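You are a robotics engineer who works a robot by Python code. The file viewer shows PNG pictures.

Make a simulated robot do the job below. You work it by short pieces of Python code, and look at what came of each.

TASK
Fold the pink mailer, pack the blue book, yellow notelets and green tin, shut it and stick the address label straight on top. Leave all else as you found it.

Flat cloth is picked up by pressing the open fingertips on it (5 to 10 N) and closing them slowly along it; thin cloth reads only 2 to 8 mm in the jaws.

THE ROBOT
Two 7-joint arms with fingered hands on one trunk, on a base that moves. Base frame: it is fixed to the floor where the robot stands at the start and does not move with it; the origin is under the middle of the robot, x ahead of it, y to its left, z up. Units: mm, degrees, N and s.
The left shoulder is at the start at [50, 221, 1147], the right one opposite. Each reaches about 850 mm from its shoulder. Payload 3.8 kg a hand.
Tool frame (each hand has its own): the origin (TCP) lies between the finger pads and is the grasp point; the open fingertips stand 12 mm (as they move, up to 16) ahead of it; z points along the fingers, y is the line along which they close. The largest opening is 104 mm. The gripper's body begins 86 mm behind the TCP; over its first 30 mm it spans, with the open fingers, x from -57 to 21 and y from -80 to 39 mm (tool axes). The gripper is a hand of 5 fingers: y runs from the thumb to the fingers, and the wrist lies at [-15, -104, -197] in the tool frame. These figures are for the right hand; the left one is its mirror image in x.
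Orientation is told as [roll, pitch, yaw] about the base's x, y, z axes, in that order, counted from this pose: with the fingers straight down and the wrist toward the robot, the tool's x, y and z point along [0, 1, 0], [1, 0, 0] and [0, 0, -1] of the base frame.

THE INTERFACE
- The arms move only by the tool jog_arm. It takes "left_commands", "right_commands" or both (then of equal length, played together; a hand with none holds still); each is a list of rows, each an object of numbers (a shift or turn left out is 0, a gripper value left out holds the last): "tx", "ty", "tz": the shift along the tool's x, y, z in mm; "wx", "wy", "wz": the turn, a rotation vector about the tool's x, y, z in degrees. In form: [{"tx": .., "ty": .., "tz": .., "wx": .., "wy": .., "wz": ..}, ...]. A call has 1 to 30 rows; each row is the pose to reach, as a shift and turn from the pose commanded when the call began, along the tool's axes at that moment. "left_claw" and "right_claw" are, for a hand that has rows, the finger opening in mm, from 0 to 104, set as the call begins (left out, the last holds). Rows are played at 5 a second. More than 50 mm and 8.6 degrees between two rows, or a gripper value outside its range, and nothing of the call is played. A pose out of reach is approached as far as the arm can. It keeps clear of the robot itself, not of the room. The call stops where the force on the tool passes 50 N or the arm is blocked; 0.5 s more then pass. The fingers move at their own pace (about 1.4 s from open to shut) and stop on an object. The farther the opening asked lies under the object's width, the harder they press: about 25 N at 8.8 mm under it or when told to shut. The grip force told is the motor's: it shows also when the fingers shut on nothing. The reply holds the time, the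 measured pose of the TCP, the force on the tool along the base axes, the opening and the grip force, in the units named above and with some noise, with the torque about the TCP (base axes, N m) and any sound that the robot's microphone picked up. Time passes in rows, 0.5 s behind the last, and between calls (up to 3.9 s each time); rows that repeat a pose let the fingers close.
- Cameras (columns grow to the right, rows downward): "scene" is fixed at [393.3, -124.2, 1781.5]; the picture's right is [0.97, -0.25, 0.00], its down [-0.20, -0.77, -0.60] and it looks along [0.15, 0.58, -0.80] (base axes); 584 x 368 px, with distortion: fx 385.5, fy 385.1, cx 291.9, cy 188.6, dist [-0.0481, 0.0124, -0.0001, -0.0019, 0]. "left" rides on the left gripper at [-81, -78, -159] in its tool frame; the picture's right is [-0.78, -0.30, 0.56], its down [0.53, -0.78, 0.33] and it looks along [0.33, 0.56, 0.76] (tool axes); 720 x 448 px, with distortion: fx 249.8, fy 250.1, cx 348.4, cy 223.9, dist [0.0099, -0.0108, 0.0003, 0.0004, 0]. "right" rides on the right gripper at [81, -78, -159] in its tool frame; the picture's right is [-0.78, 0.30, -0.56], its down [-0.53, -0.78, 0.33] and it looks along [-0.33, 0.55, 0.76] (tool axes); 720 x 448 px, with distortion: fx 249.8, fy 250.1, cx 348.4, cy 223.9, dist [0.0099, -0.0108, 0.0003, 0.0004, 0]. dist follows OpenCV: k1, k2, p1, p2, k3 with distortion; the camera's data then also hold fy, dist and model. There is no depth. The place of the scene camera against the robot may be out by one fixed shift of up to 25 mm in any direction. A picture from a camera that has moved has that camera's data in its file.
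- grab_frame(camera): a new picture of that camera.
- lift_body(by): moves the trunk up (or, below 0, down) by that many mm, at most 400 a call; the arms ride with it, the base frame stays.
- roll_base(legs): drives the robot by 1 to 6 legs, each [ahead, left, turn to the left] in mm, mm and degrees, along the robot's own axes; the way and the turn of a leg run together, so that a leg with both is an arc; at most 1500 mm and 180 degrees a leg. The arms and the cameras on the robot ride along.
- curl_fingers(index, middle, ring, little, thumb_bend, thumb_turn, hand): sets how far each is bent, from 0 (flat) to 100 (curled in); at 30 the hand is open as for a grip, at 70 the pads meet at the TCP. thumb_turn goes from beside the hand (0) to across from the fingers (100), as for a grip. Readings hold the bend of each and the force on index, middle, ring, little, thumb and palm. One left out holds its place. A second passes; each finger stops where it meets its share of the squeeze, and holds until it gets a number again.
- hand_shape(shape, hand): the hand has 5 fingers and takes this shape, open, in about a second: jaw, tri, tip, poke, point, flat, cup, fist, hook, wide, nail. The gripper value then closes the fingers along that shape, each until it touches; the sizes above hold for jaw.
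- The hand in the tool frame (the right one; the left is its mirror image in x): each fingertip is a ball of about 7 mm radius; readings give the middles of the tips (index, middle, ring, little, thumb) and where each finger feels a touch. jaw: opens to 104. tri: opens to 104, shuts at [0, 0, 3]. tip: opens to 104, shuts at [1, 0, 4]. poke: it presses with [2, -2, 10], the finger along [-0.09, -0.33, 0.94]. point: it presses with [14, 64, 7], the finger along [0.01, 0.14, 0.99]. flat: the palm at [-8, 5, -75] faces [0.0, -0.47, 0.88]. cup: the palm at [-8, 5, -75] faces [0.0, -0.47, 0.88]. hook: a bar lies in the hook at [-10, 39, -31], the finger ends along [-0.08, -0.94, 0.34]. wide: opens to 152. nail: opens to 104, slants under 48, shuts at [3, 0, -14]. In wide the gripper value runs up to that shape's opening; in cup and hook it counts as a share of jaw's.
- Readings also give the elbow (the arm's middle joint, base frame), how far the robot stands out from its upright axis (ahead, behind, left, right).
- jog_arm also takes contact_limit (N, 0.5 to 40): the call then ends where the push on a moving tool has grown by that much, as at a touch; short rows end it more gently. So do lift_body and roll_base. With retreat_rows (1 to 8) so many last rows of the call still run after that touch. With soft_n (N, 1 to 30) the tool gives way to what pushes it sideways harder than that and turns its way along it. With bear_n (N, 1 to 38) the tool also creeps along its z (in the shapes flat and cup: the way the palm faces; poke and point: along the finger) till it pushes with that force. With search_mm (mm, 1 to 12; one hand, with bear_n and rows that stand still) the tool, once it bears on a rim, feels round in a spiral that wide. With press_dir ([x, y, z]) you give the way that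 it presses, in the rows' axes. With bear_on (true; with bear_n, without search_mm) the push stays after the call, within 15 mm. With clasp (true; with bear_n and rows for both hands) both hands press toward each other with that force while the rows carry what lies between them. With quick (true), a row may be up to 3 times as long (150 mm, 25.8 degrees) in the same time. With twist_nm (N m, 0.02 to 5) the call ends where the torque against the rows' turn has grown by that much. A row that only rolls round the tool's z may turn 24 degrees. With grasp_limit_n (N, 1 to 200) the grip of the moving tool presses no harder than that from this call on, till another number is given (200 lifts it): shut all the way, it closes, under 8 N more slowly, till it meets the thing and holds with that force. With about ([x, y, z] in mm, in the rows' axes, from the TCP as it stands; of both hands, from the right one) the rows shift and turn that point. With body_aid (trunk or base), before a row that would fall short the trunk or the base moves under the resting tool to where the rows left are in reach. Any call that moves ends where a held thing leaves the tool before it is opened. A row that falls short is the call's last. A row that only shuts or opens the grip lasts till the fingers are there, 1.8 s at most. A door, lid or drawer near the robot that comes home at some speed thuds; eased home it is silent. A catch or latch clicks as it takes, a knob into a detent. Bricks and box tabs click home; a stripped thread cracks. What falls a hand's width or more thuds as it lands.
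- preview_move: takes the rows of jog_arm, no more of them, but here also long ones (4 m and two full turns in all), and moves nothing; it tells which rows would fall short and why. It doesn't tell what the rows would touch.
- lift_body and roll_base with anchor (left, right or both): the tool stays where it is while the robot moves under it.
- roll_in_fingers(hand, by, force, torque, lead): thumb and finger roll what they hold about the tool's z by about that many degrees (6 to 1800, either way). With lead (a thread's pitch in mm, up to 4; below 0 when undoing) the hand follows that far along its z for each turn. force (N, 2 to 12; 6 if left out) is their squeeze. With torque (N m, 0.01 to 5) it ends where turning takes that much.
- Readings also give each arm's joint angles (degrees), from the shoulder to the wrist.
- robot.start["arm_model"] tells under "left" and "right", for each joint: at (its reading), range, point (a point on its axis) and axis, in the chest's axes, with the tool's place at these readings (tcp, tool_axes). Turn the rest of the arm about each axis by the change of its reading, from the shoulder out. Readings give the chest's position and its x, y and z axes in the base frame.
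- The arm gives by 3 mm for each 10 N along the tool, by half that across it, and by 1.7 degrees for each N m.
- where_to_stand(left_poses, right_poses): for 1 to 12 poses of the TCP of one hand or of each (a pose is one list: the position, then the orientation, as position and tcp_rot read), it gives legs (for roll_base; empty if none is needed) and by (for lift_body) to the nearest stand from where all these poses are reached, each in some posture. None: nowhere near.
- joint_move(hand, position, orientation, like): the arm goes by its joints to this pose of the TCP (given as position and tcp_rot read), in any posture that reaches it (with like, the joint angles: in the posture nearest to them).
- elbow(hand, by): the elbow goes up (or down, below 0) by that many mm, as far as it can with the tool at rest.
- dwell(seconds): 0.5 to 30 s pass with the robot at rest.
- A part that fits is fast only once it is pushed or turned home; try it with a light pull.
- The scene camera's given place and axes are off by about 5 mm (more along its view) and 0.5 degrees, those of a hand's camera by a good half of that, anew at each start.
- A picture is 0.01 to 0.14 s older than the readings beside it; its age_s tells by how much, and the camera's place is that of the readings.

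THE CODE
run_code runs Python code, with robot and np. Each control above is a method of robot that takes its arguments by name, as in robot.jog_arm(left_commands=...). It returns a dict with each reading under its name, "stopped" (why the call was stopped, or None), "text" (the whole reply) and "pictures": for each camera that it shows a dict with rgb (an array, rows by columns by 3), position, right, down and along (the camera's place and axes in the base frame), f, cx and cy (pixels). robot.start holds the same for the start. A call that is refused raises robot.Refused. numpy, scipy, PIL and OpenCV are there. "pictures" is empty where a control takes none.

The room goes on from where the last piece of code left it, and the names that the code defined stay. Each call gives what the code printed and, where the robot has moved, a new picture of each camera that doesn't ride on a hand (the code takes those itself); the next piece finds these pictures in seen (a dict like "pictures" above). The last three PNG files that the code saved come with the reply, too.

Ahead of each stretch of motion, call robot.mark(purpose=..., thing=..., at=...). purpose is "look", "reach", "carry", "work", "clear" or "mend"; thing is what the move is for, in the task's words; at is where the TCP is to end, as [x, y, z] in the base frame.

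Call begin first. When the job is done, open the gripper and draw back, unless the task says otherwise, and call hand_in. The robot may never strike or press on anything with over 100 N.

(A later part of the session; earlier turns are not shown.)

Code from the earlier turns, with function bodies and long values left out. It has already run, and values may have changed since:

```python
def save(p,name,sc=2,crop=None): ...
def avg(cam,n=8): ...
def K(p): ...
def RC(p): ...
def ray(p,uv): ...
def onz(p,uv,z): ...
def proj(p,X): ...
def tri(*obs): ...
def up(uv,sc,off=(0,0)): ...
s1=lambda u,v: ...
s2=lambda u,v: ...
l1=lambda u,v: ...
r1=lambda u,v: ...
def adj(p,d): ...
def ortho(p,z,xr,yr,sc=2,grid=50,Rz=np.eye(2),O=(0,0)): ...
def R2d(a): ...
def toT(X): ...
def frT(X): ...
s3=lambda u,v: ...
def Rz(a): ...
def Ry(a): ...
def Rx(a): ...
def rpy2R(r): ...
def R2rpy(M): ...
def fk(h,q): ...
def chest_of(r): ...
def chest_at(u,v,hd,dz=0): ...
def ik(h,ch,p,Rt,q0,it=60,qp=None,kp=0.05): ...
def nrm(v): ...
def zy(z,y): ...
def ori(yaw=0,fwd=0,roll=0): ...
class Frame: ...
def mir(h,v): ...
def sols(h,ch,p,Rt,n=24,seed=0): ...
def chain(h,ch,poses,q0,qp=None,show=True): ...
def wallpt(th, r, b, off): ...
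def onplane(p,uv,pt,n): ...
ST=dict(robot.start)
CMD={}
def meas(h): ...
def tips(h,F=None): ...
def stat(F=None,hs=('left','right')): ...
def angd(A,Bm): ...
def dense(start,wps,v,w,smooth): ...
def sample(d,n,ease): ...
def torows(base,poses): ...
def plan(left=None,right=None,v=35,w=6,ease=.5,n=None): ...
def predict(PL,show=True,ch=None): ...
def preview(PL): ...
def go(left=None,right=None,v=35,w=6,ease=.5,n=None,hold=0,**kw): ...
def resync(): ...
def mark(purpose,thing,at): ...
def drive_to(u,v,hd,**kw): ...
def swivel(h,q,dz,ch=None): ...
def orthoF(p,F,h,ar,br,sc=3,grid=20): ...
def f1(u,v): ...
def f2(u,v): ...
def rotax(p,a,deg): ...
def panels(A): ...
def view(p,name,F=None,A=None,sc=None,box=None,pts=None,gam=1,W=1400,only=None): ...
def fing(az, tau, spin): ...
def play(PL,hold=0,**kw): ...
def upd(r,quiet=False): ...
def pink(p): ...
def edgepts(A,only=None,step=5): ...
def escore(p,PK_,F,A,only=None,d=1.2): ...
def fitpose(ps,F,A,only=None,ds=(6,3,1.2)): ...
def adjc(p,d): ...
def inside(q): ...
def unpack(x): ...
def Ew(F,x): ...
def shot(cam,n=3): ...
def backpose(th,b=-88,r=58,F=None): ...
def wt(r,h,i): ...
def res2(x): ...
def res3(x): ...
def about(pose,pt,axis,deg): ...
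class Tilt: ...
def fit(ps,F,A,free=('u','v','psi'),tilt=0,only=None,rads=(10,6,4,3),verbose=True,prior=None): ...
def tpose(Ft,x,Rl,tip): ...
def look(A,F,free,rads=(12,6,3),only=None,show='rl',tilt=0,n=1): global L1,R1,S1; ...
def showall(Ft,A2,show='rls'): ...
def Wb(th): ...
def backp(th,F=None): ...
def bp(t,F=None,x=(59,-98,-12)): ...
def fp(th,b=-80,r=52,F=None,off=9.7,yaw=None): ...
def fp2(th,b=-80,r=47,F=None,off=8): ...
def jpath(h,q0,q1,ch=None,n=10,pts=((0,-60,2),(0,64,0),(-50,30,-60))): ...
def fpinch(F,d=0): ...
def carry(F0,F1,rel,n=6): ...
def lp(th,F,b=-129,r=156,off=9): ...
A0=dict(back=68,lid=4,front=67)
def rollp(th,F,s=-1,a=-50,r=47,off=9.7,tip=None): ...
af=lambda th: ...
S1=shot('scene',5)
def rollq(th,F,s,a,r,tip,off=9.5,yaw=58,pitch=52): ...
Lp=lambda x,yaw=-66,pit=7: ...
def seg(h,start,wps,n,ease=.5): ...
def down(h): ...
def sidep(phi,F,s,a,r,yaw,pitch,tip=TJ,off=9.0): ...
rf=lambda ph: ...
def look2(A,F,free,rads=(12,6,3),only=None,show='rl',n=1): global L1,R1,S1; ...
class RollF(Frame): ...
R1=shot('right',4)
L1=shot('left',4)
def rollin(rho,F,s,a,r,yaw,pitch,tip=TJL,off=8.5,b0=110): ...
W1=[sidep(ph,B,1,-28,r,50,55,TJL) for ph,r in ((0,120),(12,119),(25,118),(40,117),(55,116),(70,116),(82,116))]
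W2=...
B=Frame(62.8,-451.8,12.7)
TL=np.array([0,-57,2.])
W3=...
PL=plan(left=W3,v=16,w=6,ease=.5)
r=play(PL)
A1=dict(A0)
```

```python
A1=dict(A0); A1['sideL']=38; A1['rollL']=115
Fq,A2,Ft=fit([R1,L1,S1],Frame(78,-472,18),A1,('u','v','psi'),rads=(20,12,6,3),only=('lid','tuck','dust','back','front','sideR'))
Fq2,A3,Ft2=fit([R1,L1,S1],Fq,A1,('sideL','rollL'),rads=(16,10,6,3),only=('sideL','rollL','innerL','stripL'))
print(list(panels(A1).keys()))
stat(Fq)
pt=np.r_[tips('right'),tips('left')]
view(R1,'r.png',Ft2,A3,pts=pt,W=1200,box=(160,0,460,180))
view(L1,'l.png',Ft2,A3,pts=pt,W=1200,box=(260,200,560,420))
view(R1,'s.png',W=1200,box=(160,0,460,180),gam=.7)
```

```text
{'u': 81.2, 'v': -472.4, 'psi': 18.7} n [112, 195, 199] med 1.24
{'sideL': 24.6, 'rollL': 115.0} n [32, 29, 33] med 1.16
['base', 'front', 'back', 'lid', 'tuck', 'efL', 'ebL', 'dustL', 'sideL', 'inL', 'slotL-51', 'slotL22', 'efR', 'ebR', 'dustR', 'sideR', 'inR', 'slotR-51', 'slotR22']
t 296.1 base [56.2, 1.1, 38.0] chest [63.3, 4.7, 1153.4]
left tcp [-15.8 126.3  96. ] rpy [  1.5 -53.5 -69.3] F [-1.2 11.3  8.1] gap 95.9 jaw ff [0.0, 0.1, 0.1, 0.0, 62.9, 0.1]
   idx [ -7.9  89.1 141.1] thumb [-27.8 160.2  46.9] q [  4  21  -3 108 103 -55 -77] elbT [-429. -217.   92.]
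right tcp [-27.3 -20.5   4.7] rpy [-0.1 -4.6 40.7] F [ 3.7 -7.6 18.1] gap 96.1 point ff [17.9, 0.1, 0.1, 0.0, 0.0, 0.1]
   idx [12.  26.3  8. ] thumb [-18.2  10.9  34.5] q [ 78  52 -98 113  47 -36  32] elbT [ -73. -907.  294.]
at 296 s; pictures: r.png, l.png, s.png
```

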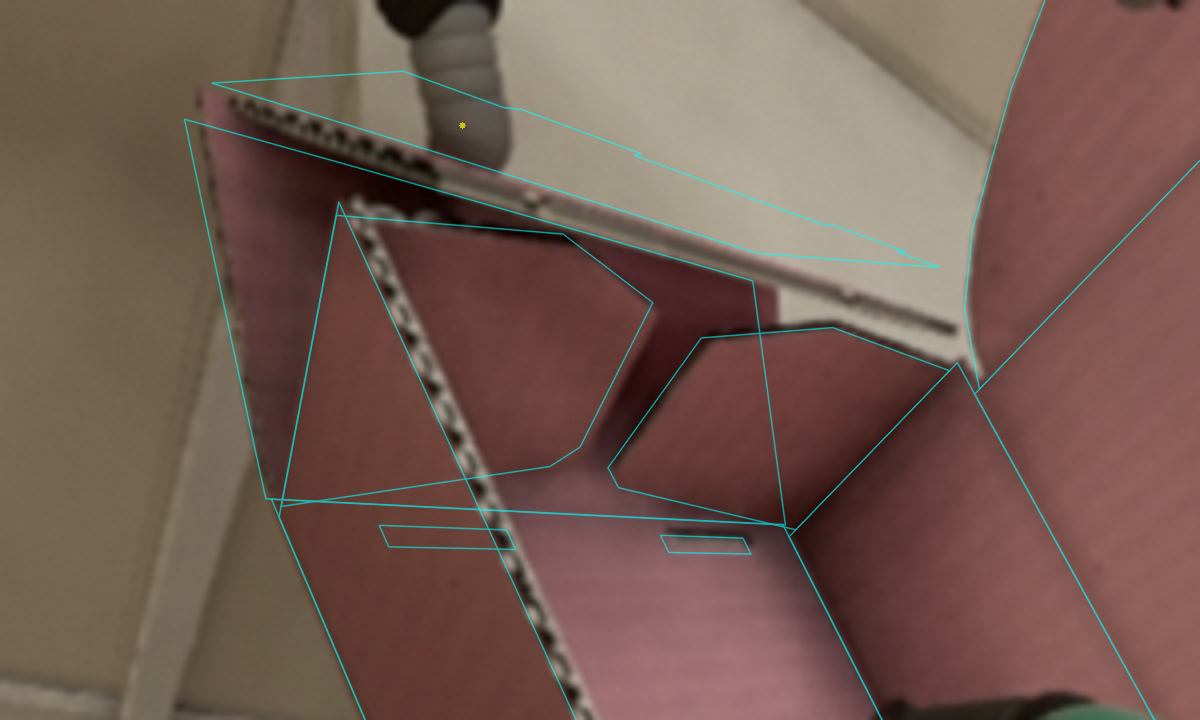

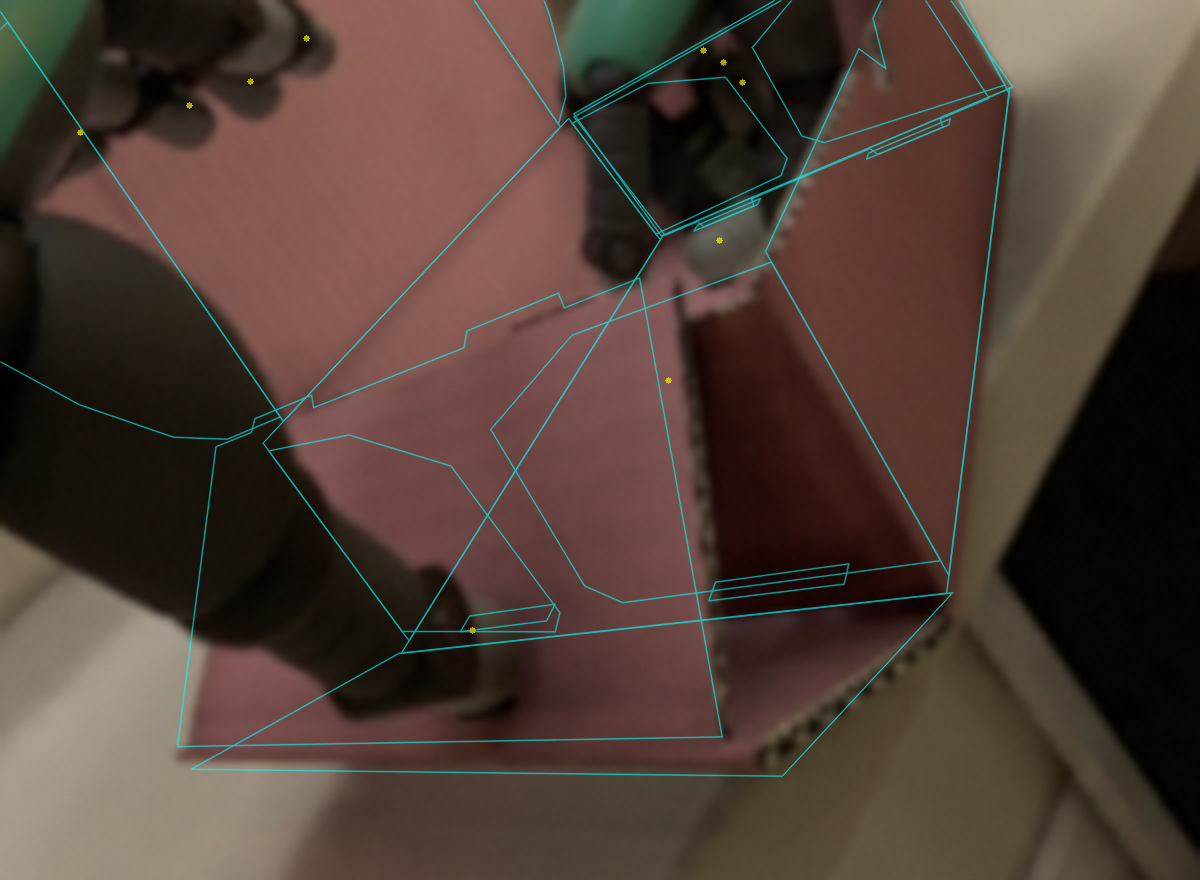

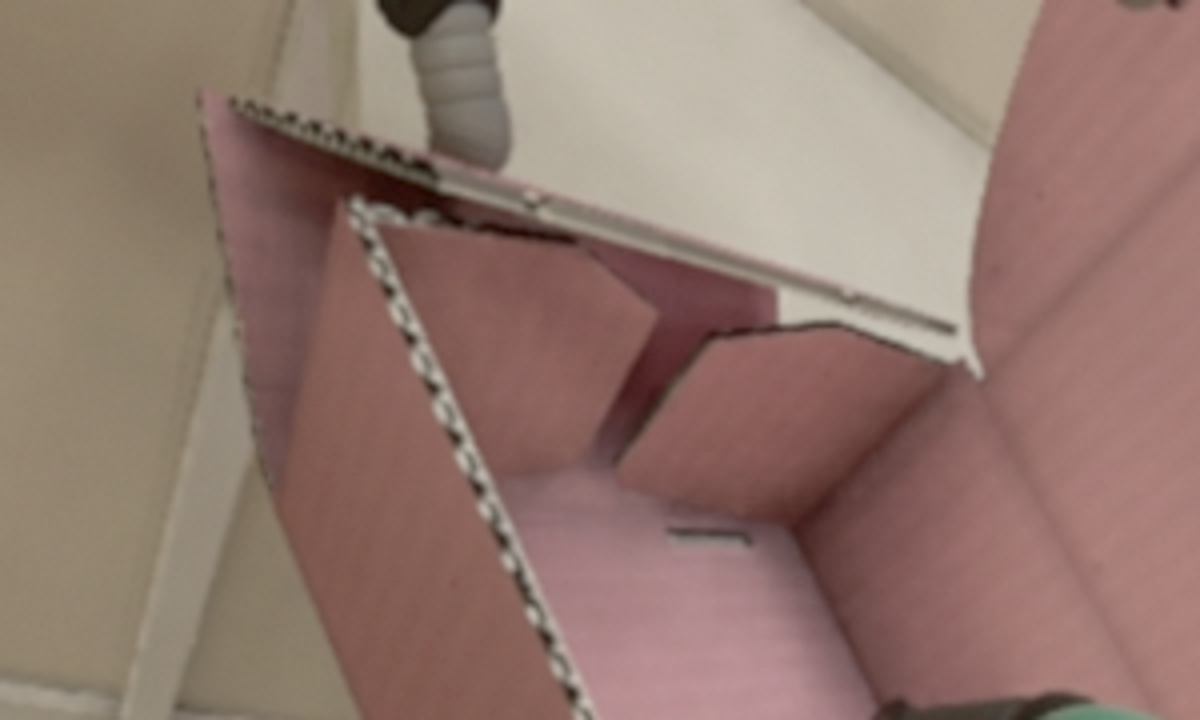

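```python
B=Fq; resync()
TL=np.array([0.5,-60,1.])
W4=[B.pose(x,ori(y,pp),TL) for x,y,pp in (((-32,176,60),-68,54),((-32,190,54),-66,55))]
PL=plan(left=W4,v=12,w=6,ease=.5); predict(PL)
mark('mend','pink mailer left side wall',W4[-1][0])
r=play(PL)
print(r['stopped'])
R1=shot('right',1); L1=shot('left',1); S1=shot('scene',1)
A1=dict(A0); A1['sideL']=42; A1['rollL']=62
Fq,A2,Ft=fit([R1,L1,S1],B,A1,('u','v','psi'),rads=(16,10,6,3),only=('lid','tuck','dust','back','front','sideR'))
Fq2,A3,Ft2=fit([R1,L1,S1],Fq,A1,('sideL','rollL'),rads=(16,10,6,3),only=('sideL','inL'))
stat(Fq)
pt=np.r_[tips('right'),tips('left')]
view(R1,'r.png',Ft2,A3,pts=pt,W=1200)
view(L1,'l.png',Ft2,A3,pts=pt,W=1200)
print(ST['left_touch'])
```

```text
pred left 4 rows; err 0.0 q [  0  22   2 109 107 -56 -78] elb [-449. -216.   97.] elb v -216.0 -212.0 wr v max -155.0 wr [-127. -155.  131.]
  left off 8.7 mm 1.8 deg, force 0.3
None
{'u': 75.9, 'v': -466.7, 'psi': 20.8} n [109, 186, 211] med 1.00
{'sideL': 39.8, 'rollL': 61.4} n [27, 19, 50] med 0.77
t 297.7 base [56.1, 1.0, 38.0] chest [64.1, 3.6, 1153.3]
left tcp [-10.2 144.7  99.7] rpy [ -2.  -56.4 -66.4] F [ 0.  -0.3  0.2] gap 96.1 jaw ff [0.1, 0.0, 0.0, 0.0, 0.0, 0.1]
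   idx [ -1.7 110.4 146.9] thumb [-25.2 171.7  50.9] q [  0  20   2 108 108 -56 -80] elbT [-448. -225.   93.]
right tcp [-25.6 -27.6   4.6] rpy [ 0.2 -4.5 38.9] F [-0.6 -4.7 16.4] gap 0.2 point ff [16.0, 0.0, 0.0, 0.0, 0.0, 0.0]
   idx [11.8 26.7  8.6] thumb [-15.5   3.5  34.4] q [ 78  52 -98 113  48 -36  32] elbT [ -75. -914.  293.]
[None, None, None, None, [1.5, -66.6, 4.5]]
at 298 s; pictures: scene, r.png, l.png
```

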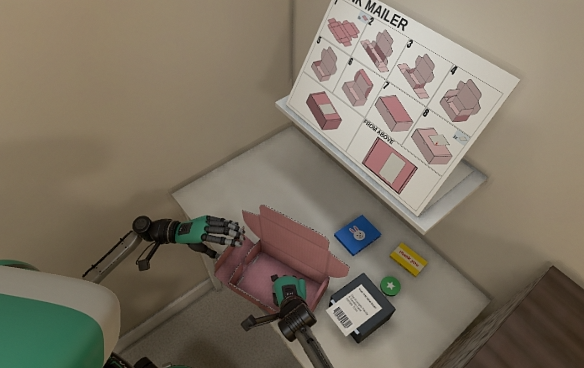

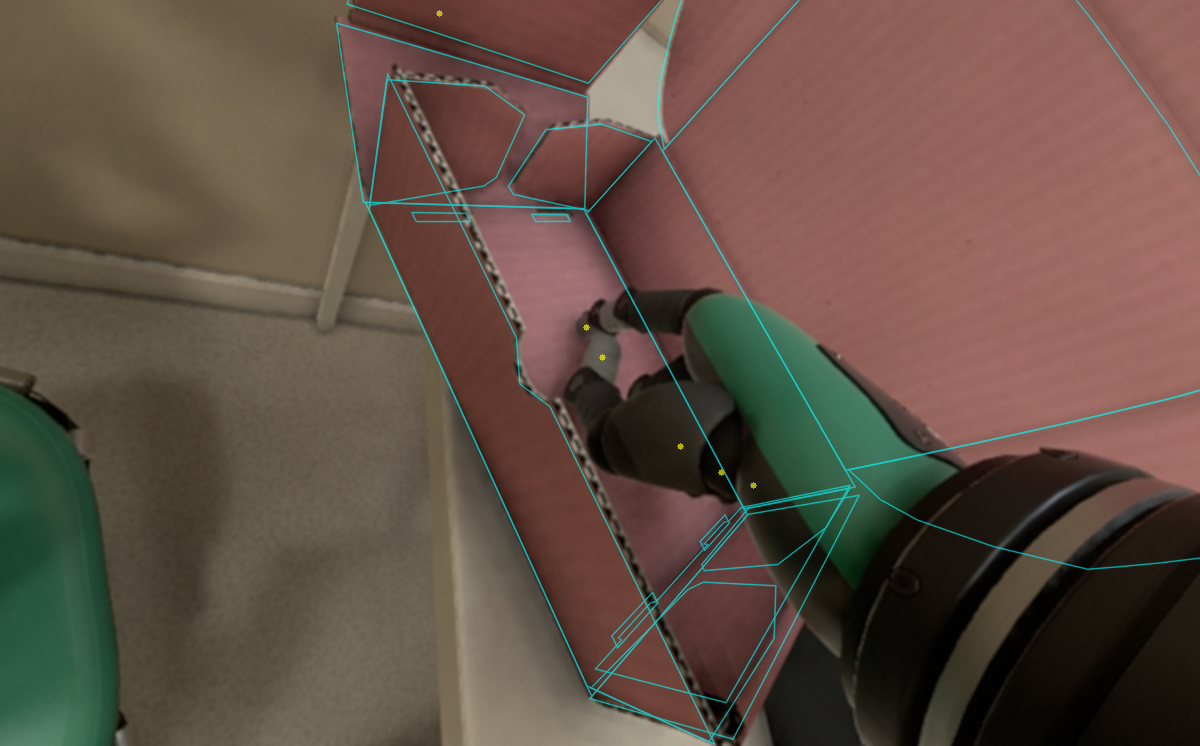

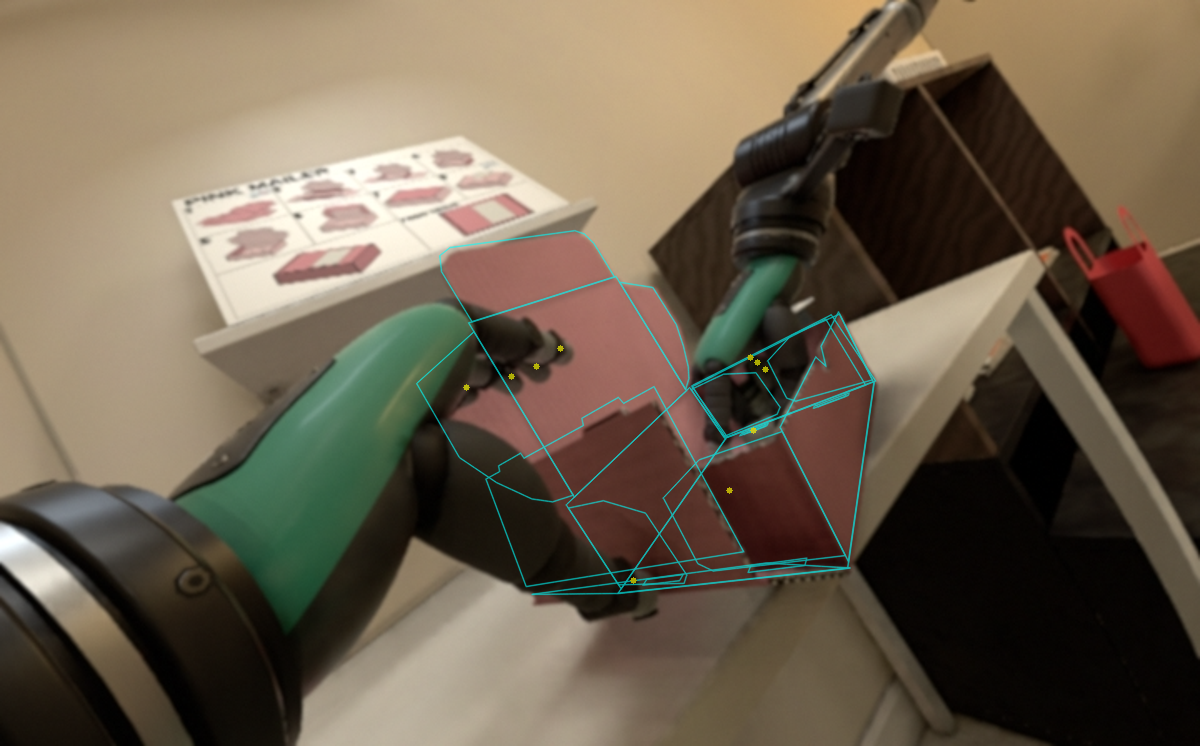

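```python
B=Fq; resync()
W5=[B.pose(x,ori(y,pp),TL) for x,y,pp in (((-26,181,40),-65,57),((-27,177,24),-64,58),((-27,162,20),-63,58))]+[sidep(ph,B,1,-27,r_,62,58,TL) for ph,r_ in ((42,52),(55,50),(68,48))]
PL=plan(left=W5,v=11,w=6,ease=.5); predict(PL)
mark('work','pink mailer left side wall',W5[-1][0])
r=play(PL)
print(r['stopped'])
def look3(A,F,free,only,show='rl',rads=(16,10,6,3),fix=('lid','tuck','dust','back','front','sideR')):
    global R1,L1,S1
    R1=shot('right',1); L1=shot('left',1); S1=shot('scene',1)
    Fq,A2,Ft=fit([R1,L1,S1],F,A,('u','v','psi'),rads=rads,only=fix)
    if free: _,A2,Ft=fit([R1,L1,S1],Fq,A,free,rads=rads,only=only)
    stat(Fq); pt=np.r_[tips('right'),tips('left')]
    if 'r' in show: view(R1,'r.png',Ft,A2,pts=pt,W=1200)
    if 'l' in show: view(L1,'l.png',Ft,A2,pts=pt,W=1200)
    if 's' in show:
        c=proj(S1,Ft.o+[0,0,70])[0]; view(S1,'s.png',Ft,A2,pts=pt,box=(int(c[0]-90),int(c[1]-90),int(c[0]+90),int(c[1]+80)),W=1000)
    return Fq,A2
A1['sideL']=68; A1['rollL']=64
Fq,A2=look3(A1,B,('sideL','rollL'),('sideL','inL'))
print(ST['left_touch'])
```

```text
pred left 8 rows; err 0.0 q [ -3  14  -2 112 102 -48 -82] elb [-457. -257.   86.] elb v -257.0 -230.0 wr v max -162.0 wr [-132. -212.  110.]
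  left off 2.6 mm 0.5 deg, force 1.9
None
{'u': 77.3, 'v': -465.6, 'psi': 20.2} n [103, 160, 203] med 1.12
{'sideL': 64.7, 'rollL': 63.9} n [28, 19, 48] med 1.11
t 300.0 base [56.1, 1.1, 38.1] chest [63.1, 3.5, 1152.9]
left tcp [-15.2 109.8  95.9] rpy [  0.7 -58.2 -62.3] F [-0.4  1.8 -0.1] gap 98.4 jaw ff [0.1, 0.0, 0.0, 0.0, 0.8, 0.1]
   idx [ -4.6  77.3 144. ] thumb [-30.2 137.5  43.7] q [ -3  14  -2 112 102 -48 -82] elbT [-456. -256.   83.]
right tcp [-28.7 -24.2   4.3] rpy [ 0.3 -4.5 40.1] F [-2.5 -0.3 15.6] gap 96.3 point ff [15.6, 0.0, 0.0, 0.0, 0.1, 0.0]
   idx [10.2 27.2  9.1] thumb [-19.2   7.1  34.1] q [ 78  52 -98 113  48 -35  31] elbT [ -75. -907.  295.]
[None, None, None, None, [-2.6, -55.0, 4.2]]
at 300 s; pictures: scene, r.png, l.png
```

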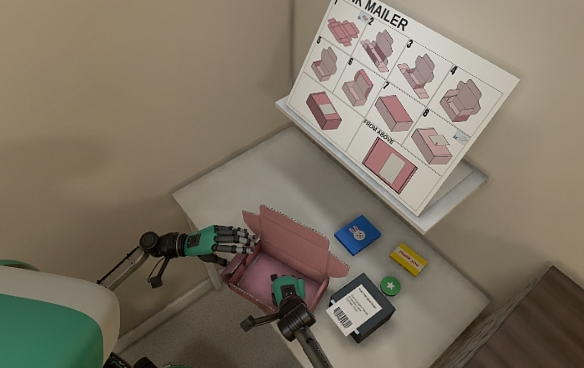

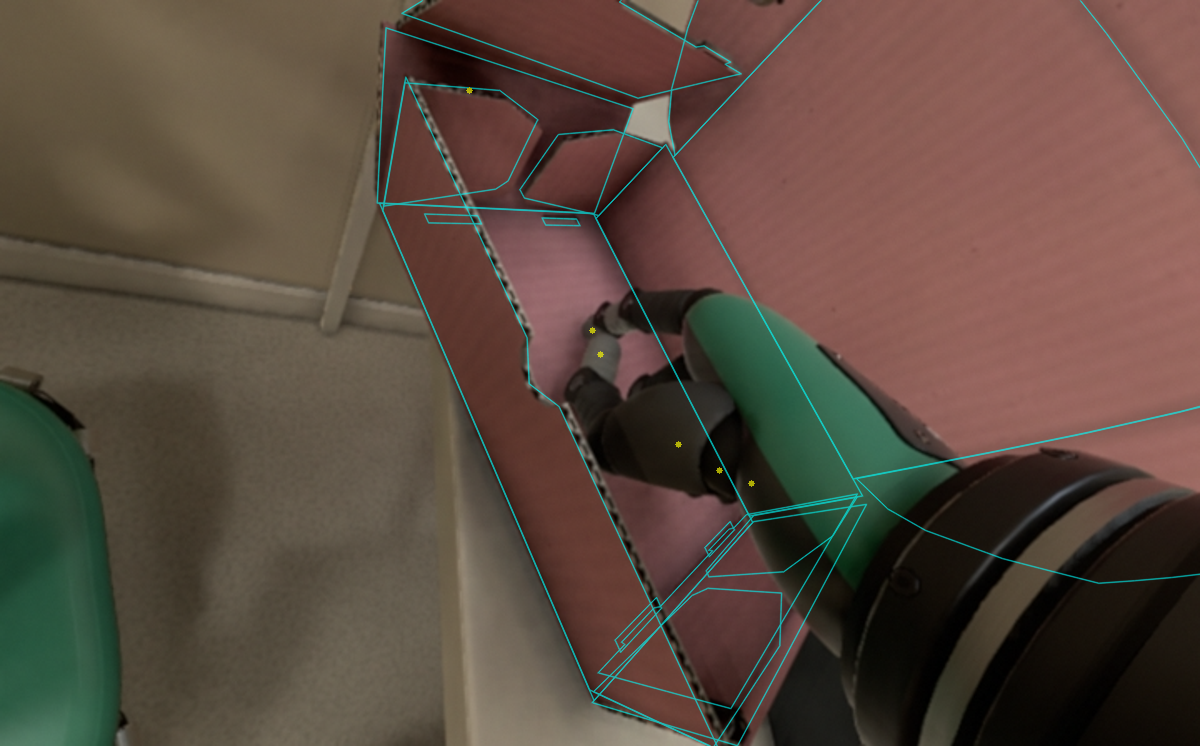

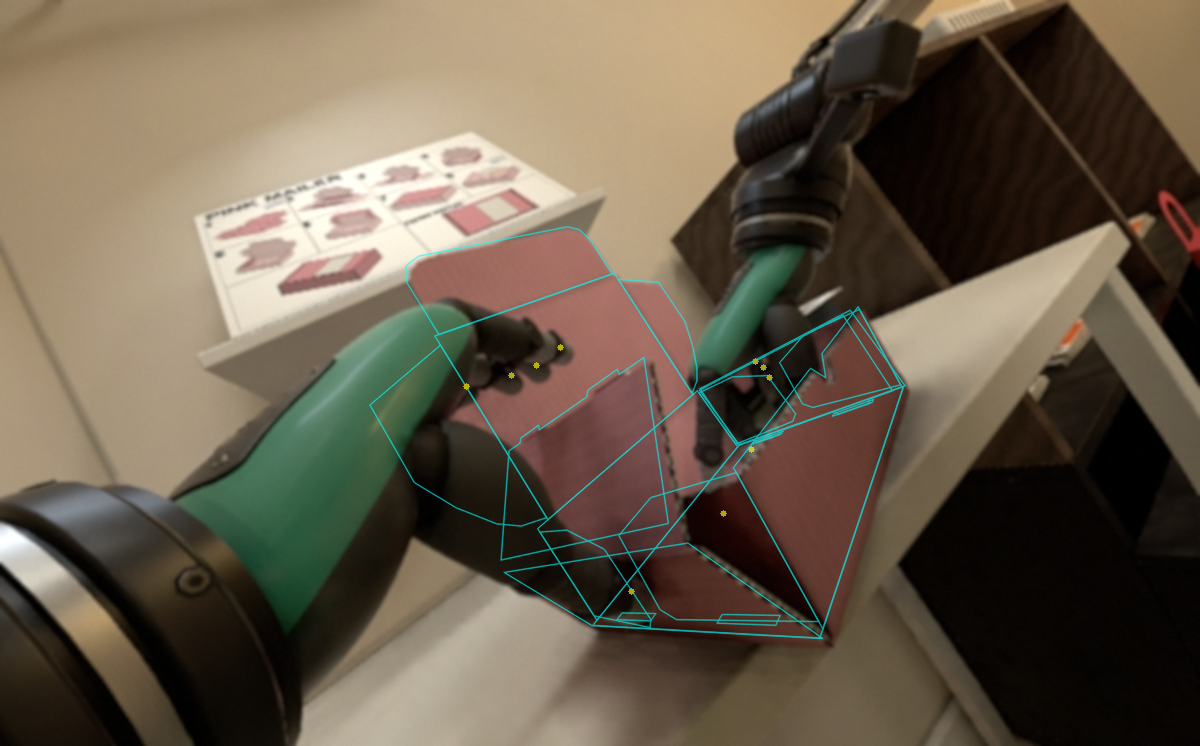

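```python
B=Fq
mark('work','pink mailer left inner wall',B.p([-25,90,62]))
r=go(left=[sidep(76,B,1,-27,46,63,58,TL),sidep(85,B,1,-27,44,64,58,TL)],n=3,ease=0)
print(r['stopped'], tips('left',B)[4].round(1))
T60=np.array([0.5,-36,3.])
a_=B.pose((-27,122,44),ori(-64,56),T60)
rows=seg('left',CMD['left'],[a_],2,0)+[a_]+seg('left',a_,[B.pose((-27,120,46),ori(-67,42),T60),B.pose((-26,119,46),ori(-70,30),T60)],5,.3)
r=play({'left':rows},left_claw=60)
print(r['stopped'])
A1['sideL']=88; A1['rollL']=85
Fq,A2=look3(A1,B,('sideL','rollL'),('sideL','inL'))
print(ST['left_touch'],ST['left_fingertips'])
```

```text
None [-27.8 121.8  45.8]
  left off 5.7 mm 0.7 deg, force 5.4
None
{'u': 83.2, 'v': -465.8, 'psi': 20.7} n [67, 151, 194] med 0.99
{'sideL': 60.5, 'rollL': 139.6} n [56, 15, 34] med 1.62
t 303.1 base [56.2, 1.1, 38.0] chest [64.6, 3.9, 1151.9]
left tcp [-22.2  94.3  61.1] rpy [  0.3 -29.4 -70.4] F [ 1.   4.1 -3.3] gap 72.6 jaw ff [7.4, 5.4, 5.6, 0.1, 20.8, 0.1]
   idx [-15.8  61.9  73.5] thumb [-32.3 129.4  36.6] q [ 13  28 -16 113  73 -55 -46] elbT [-398. -179.  108.]
right tcp [-33.  -22.1   6.7] rpy [ 0.3 -4.7 39.3] F [-2.2 -4.  17.3] gap 96.3 point ff [17.9, 0.0, 0.0, 0.0, 0.0, 0.0]
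   idx [ 7.2 27.6 13. ] thumb [-23.1   9.   36.6] q [ 78  52 -98 113  48 -35  31] elbT [ -76. -909.  296.]
[[-4.6, 31.3, 2.0], [12.9, 35.6, 4.6], [28.9, 41.3, 7.0], None, [-0.4, -39.5, 3.9]] [[-4.9, 34.5, 5.2], [11.6, 40.8, 4.7], [28.1, 40.5, -0.8], [43.1, 41.3, -12.2], [2.2, -43.8, 3.5]]
at 303 s; pictures: scene, r.png, l.png
```

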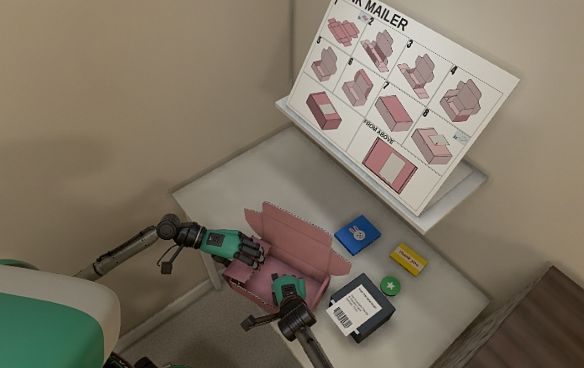

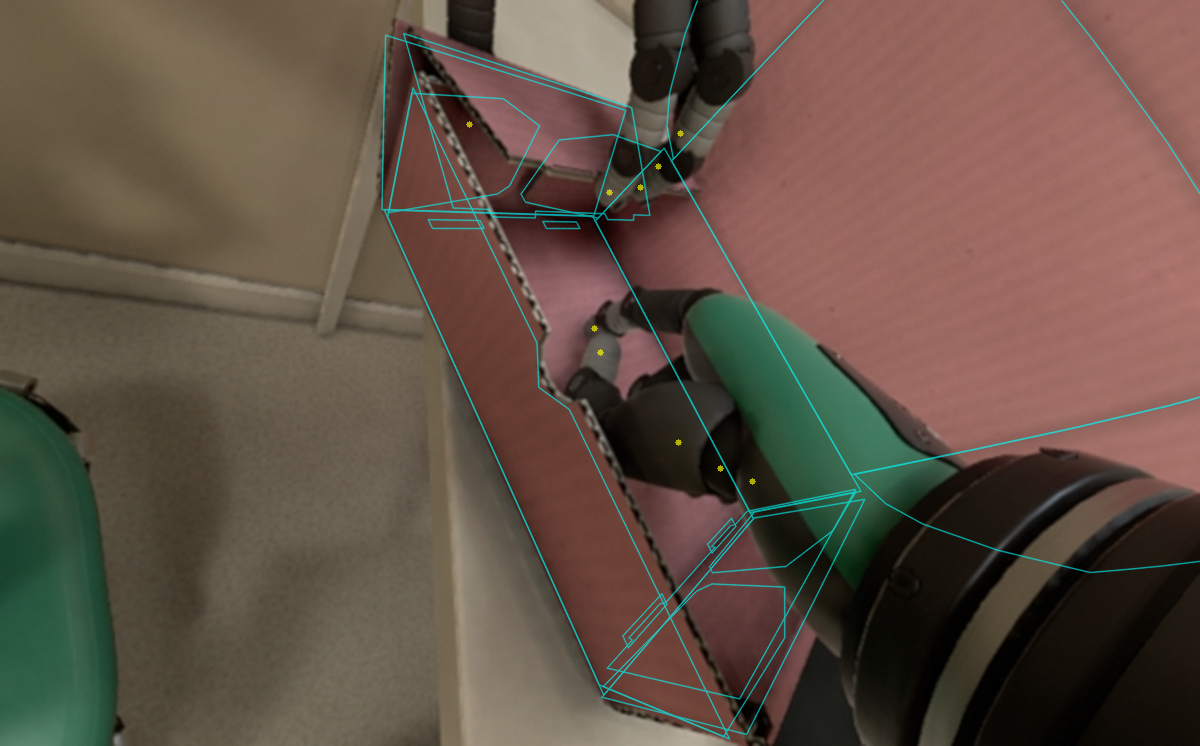

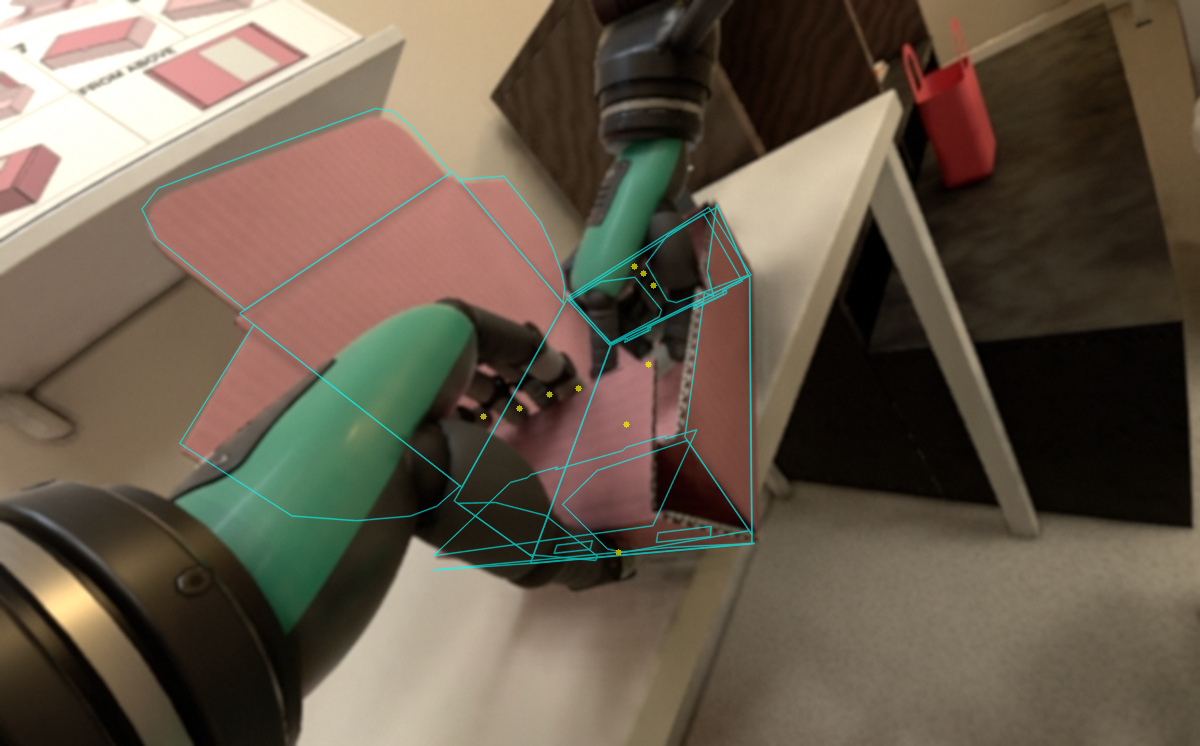

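```python
B=Frame(80,-466,20.5); resync()
T88=np.array([1,-52,2.])
mark('mend','pink mailer left inner wall',B.p([-20,100,85]))
W=[B.pose((-30,128,35),ori(-69,42),T88),B.pose((-28,122,36),ori(-66,62),T88)]
PL=plan(left=W,v=14,w=6,ease=.3); predict(PL)
r=play(PL,left_claw=88)
print(r['stopped'])
A1['sideL']=86; A1['rollL']=64
Fq,A2=look3(A1,B,('sideL','rollL'),('sideL','inL'),rads=(10,6,3))
print(ST['left_touch'],ST['left_fingertips'])
```

```text
pred left 6 rows; err 0.0 q [ -1  13  -3 105 110 -53 -90] elb [-445. -260.   82.] elb v -260.0 -187.0 wr v max -209.0 wr [-119. -209.   83.]
  left off 4.9 mm 0.5 deg, force 2.8
None
{'u': 78.9, 'v': -466.8, 'psi': 21.3} n [113, 182, 201] med 1.10
{'sideL': 75.2, 'rollL': 86.1} n [19, 35, 47] med 1.24
t 304.8 base [56.1, 1.1, 38.1] chest [64.4, 3.7, 1152.0]
left tcp [-16.  100.3  87.5] rpy [ -0.7 -62.3 -66.1] F [0.5 2.8 0. ] gap 88.4 jaw ff [0.0, 0.1, 0.0, 0.0, 1.9, 0.0]
   idx [ -9.9  72.7 131.6] thumb [-27.6 124.5  33.6] q [ -1  12  -2 106 109 -53 -89] elbT [-443. -263.   83.]
right tcp [-27.5 -22.3   4.6] rpy [ 0.2 -4.4 38.7] F [ 1.3 -2.1 15.5] gap 96.3 point ff [15.4, 0.0, 0.1, 0.1, 0.1, 0.0]
   idx [12.6 27.8 10.2] thumb [-17.2   8.8  34.4] q [ 78  52 -98 113  48 -36  32] elbT [ -77. -908.  294.]
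[None, None, None, None, [-2.2, -55.8, 5.3]] [[-5.6, 51.9, 4.1], [10.9, 50.1, 4.6], [27.3, 52.5, 0.3], [42.5, 47.8, -15.0], [-0.8, -60.2, 1.3]]
at 305 s; pictures: scene, r.png, l.png
```

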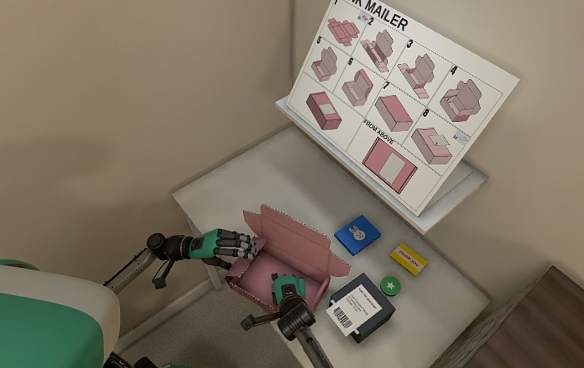

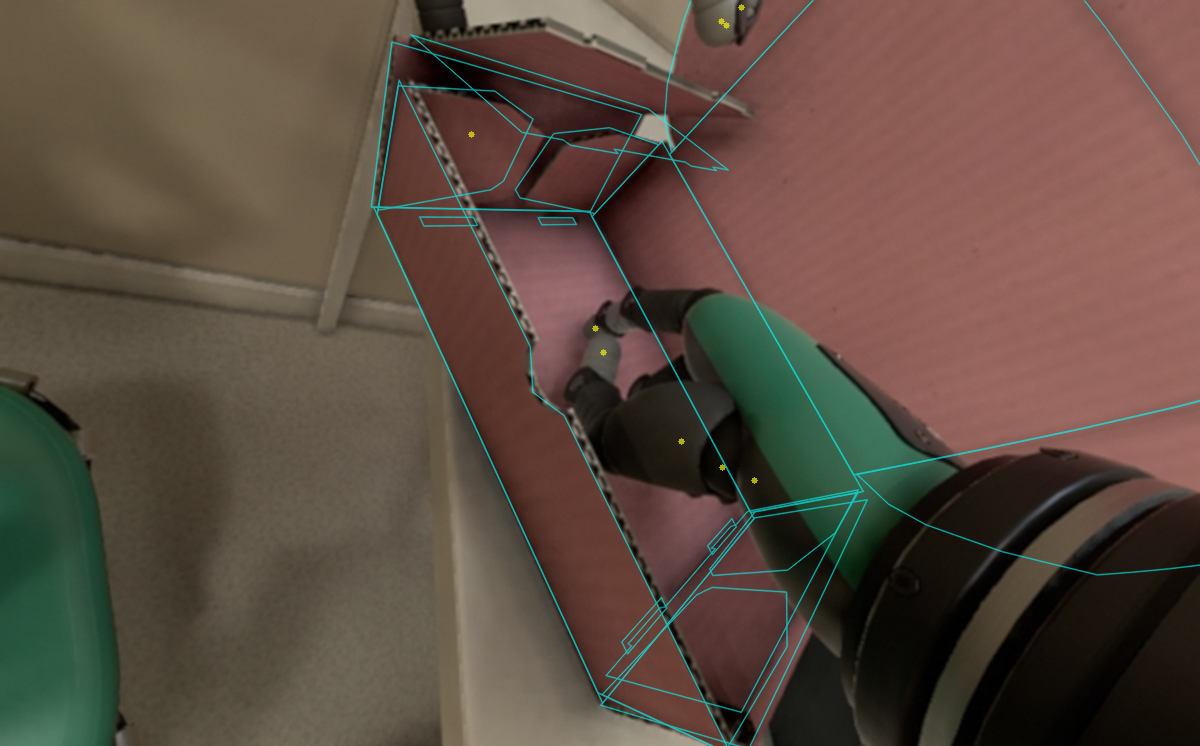

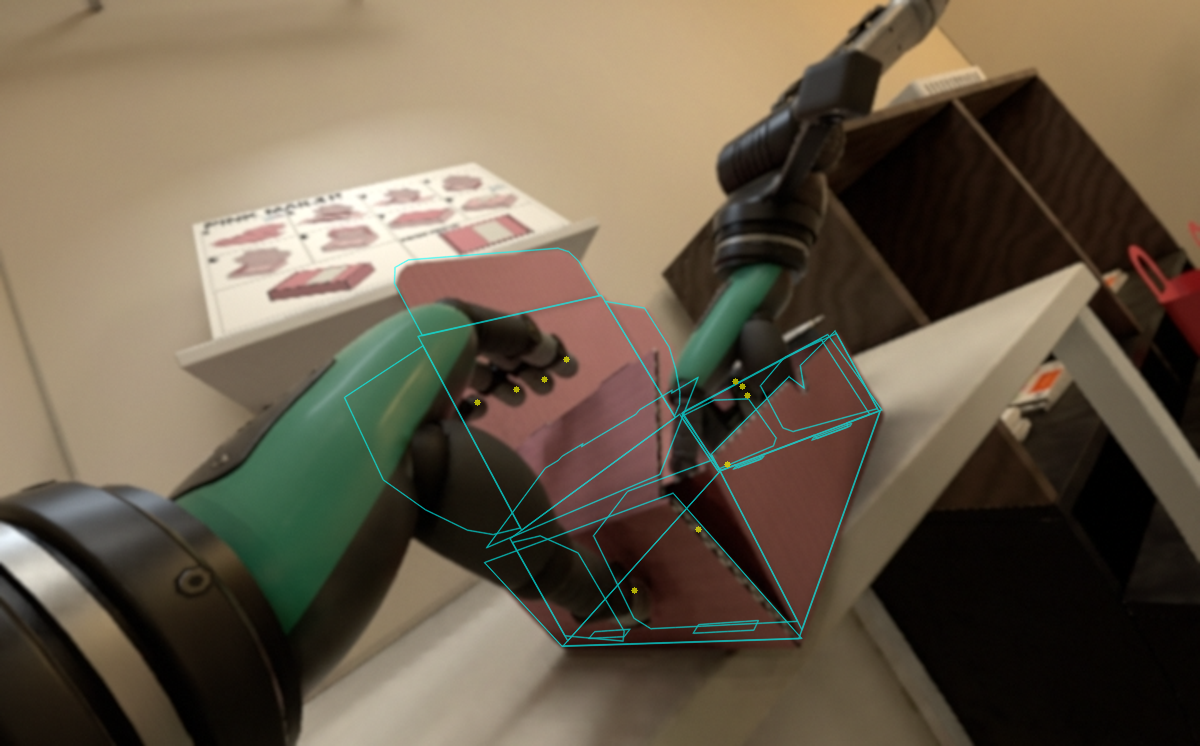

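```python
B=Frame(79,-466.6,21); resync()
p,Rm=meas('left'); tp=np.array(ST['left_fingertips'][4])
mark('work','pink mailer left inner wall',B.p([-18,97,84]))
a_=B.pose((-27.5,120,31),ori(-66,62),tp)
r=play({'left':seg('left',CMD['left'],[a_],3,0)+[a_]*2},left_claw=54)
print(r['stopped'])
A1['sideL']=86; A1['rollL']=66
Fq,A2=look3(A1,B,None,None,rads=(10,6,3))
print(ST['left_touch'],ST['left_fingertips'])
```

```text
left off 2.5 mm 0.4 deg, force 7.1
None
{'u': 80.5, 'v': -467.8, 'psi': 20.6} n [111, 172, 206] med 1.12
t 306.3 base [56.1, 1.1, 38.1] chest [62.5, 4.3, 1151.8]
left tcp [-18.2  98.9  83.2] rpy [ -0.8 -61.8 -65. ] F [-0.7  5.6 -4.4] gap 65.8 jaw ff [0.1, 0.1, 0.1, 0.0, 5.8, 0.0]
   idx [-16.1  80.5 108.3] thumb [-23.7 115.2  43.4] q [  0  12  -3 105 108 -53 -89] elbT [-441. -266.   84.]
right tcp [-27.9 -21.2   5.1] rpy [ 0.1 -4.4 39.2] F [ 0.8 -3.2 16.4] gap 96.3 point ff [16.3, 0.0, 0.0, 0.0, 0.1, 0.0]
   idx [11.4 28.6  9.9] thumb [-17.9  10.   34.8] q [ 78  52 -98 113  48 -36  32] elbT [ -77. -908.  294.]
[None, None, None, None, [-0.6, -41.0, 7.4]] [[-5.8, 30.4, 3.7], [11.7, 35.6, 3.3], [27.2, 35.3, 0.0], [42.1, 35.4, -11.9], [2.0, -43.2, 3.7]]
at 307 s; pictures: scene, r.png, l.png
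```

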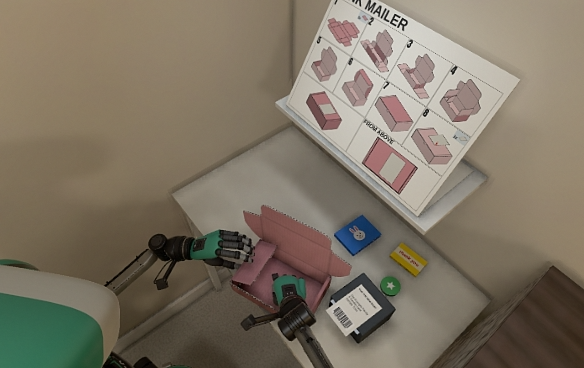

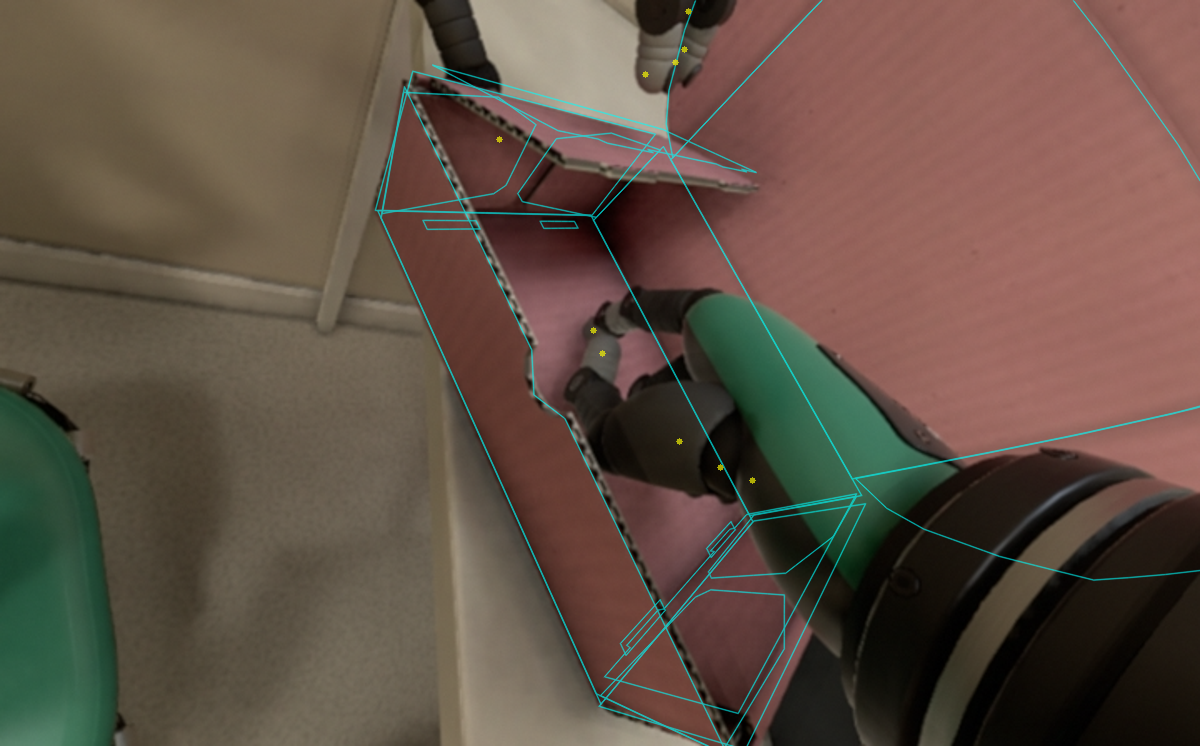

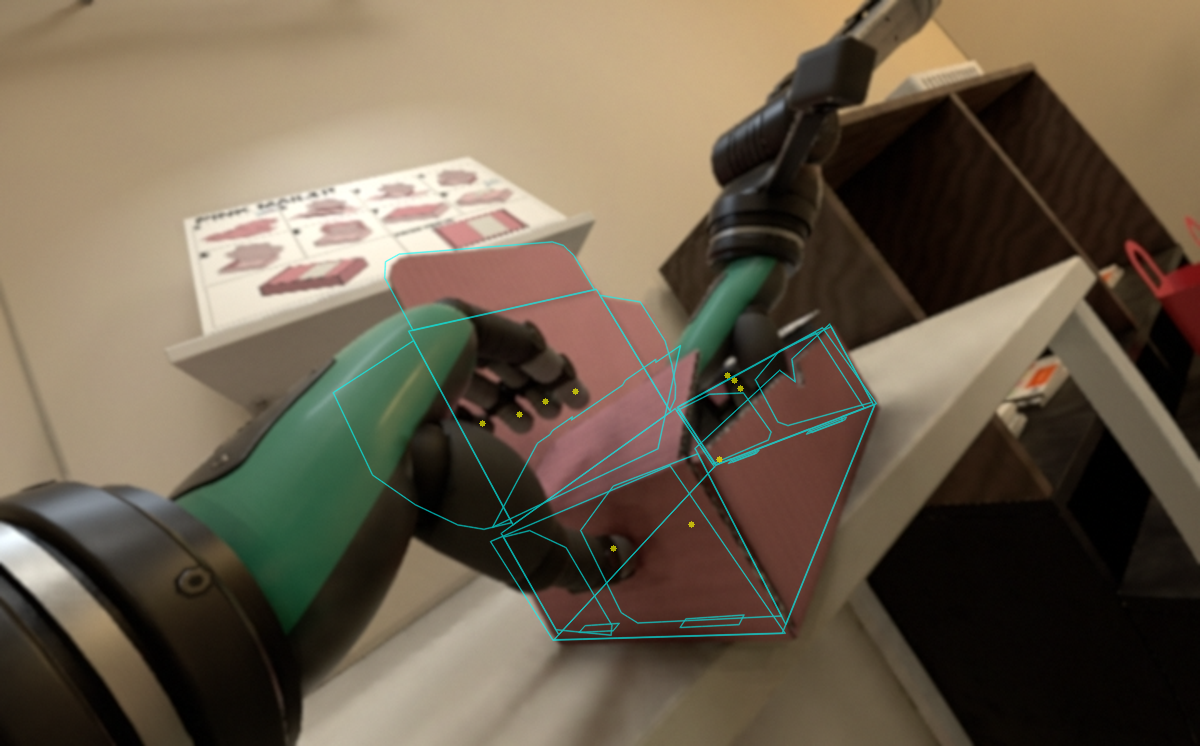

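```python
B=Fq
mark('work','pink mailer left inner wall',B.p([-20,88,55]))
def thumbpose(x,yaw,pitch,y): return B.pose(x,ori(yaw,pitch),np.array([1.5,y,3.7]))
r=play({'left':seg('left',CMD['left'],[thumbpose((-24,116,45),-68,42,-41)],4,.3)})
print(r['stopped'],tips('left',B).round(1),ST['left_finger forces'],np.array(ST['left_fingertips'])[:,1])
r=play({'left':seg('left',CMD['left'],[thumbpose((-24,116,46),-72,30,-36),thumbpose((-23,116.5,47),-76,18,-32)],6,.3)},left_claw=42)
print(r['stopped'])
A1['sideL']=88; A1['rollL']=105
Fq,A2=look3(A1,B,None,None,rads=(10,6,3))
print(ST['left_touch'],ST['left_fingertips'])
```

```text
left off 2.9 mm 0.3 deg, force 4.1
None [[ -8.8  60.8  97.6]
 [  6.6  67.9  98.1]
 [ 20.9  75.3 101.6]
 [ 31.8  88.2 110.5]
 [-24.8 112.3  50.2]] [0.2, 0.0, 0.1, 0.0, 3.8, 0.0] [ 34.3  34.   35.3  35.4 -37.4]
  left off 2.2 mm 0.2 deg, force 2.0
None
{'u': 81.0, 'v': -469.1, 'psi': 21.4} n [97, 195, 213] med 0.89
t 309.6 base [56.2, 1.1, 38.0] chest [63.2, 3.5, 1153.0]
left tcp [-16.4  87.5  61.5] rpy [ -0.  -17.9 -76.9] F [-0.6  1.3  1.5] gap 37.0 jaw ff [0.0, 2.0, 0.8, 0.0, 3.4, 0.1]
   idx [-17.6  64.5  64.1] thumb [-21.2 114.3  49.8] q [ 25  30 -25 110  68 -65 -38] elbT [-349. -165.  126.]
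right tcp [-29.4 -21.6   3.9] rpy [ 0.1 -4.5 38.1] F [-0.3 -7.6 16.9] gap 0.1 point ff [16.3, 0.1, 0.0, 0.0, 0.0, 0.1]
   idx [10.2 28.   8.2] thumb [-18.8   9.4  33.7] q [ 78  52 -98 113  48 -36  32] elbT [ -76. -908.  296.]
[None, [15.7, 23.3, 11.6], [30.7, 19.0, 7.9], None, [-1.3, -23.2, 4.8]] [[-6.3, 21.8, 4.3], [10.5, 24.9, 3.6], [26.5, 21.2, -0.7], [43.8, 21.5, -12.1], [1.4, -29.5, 2.8]]
at 310 s; pictures: scene, r.png, l.png
```

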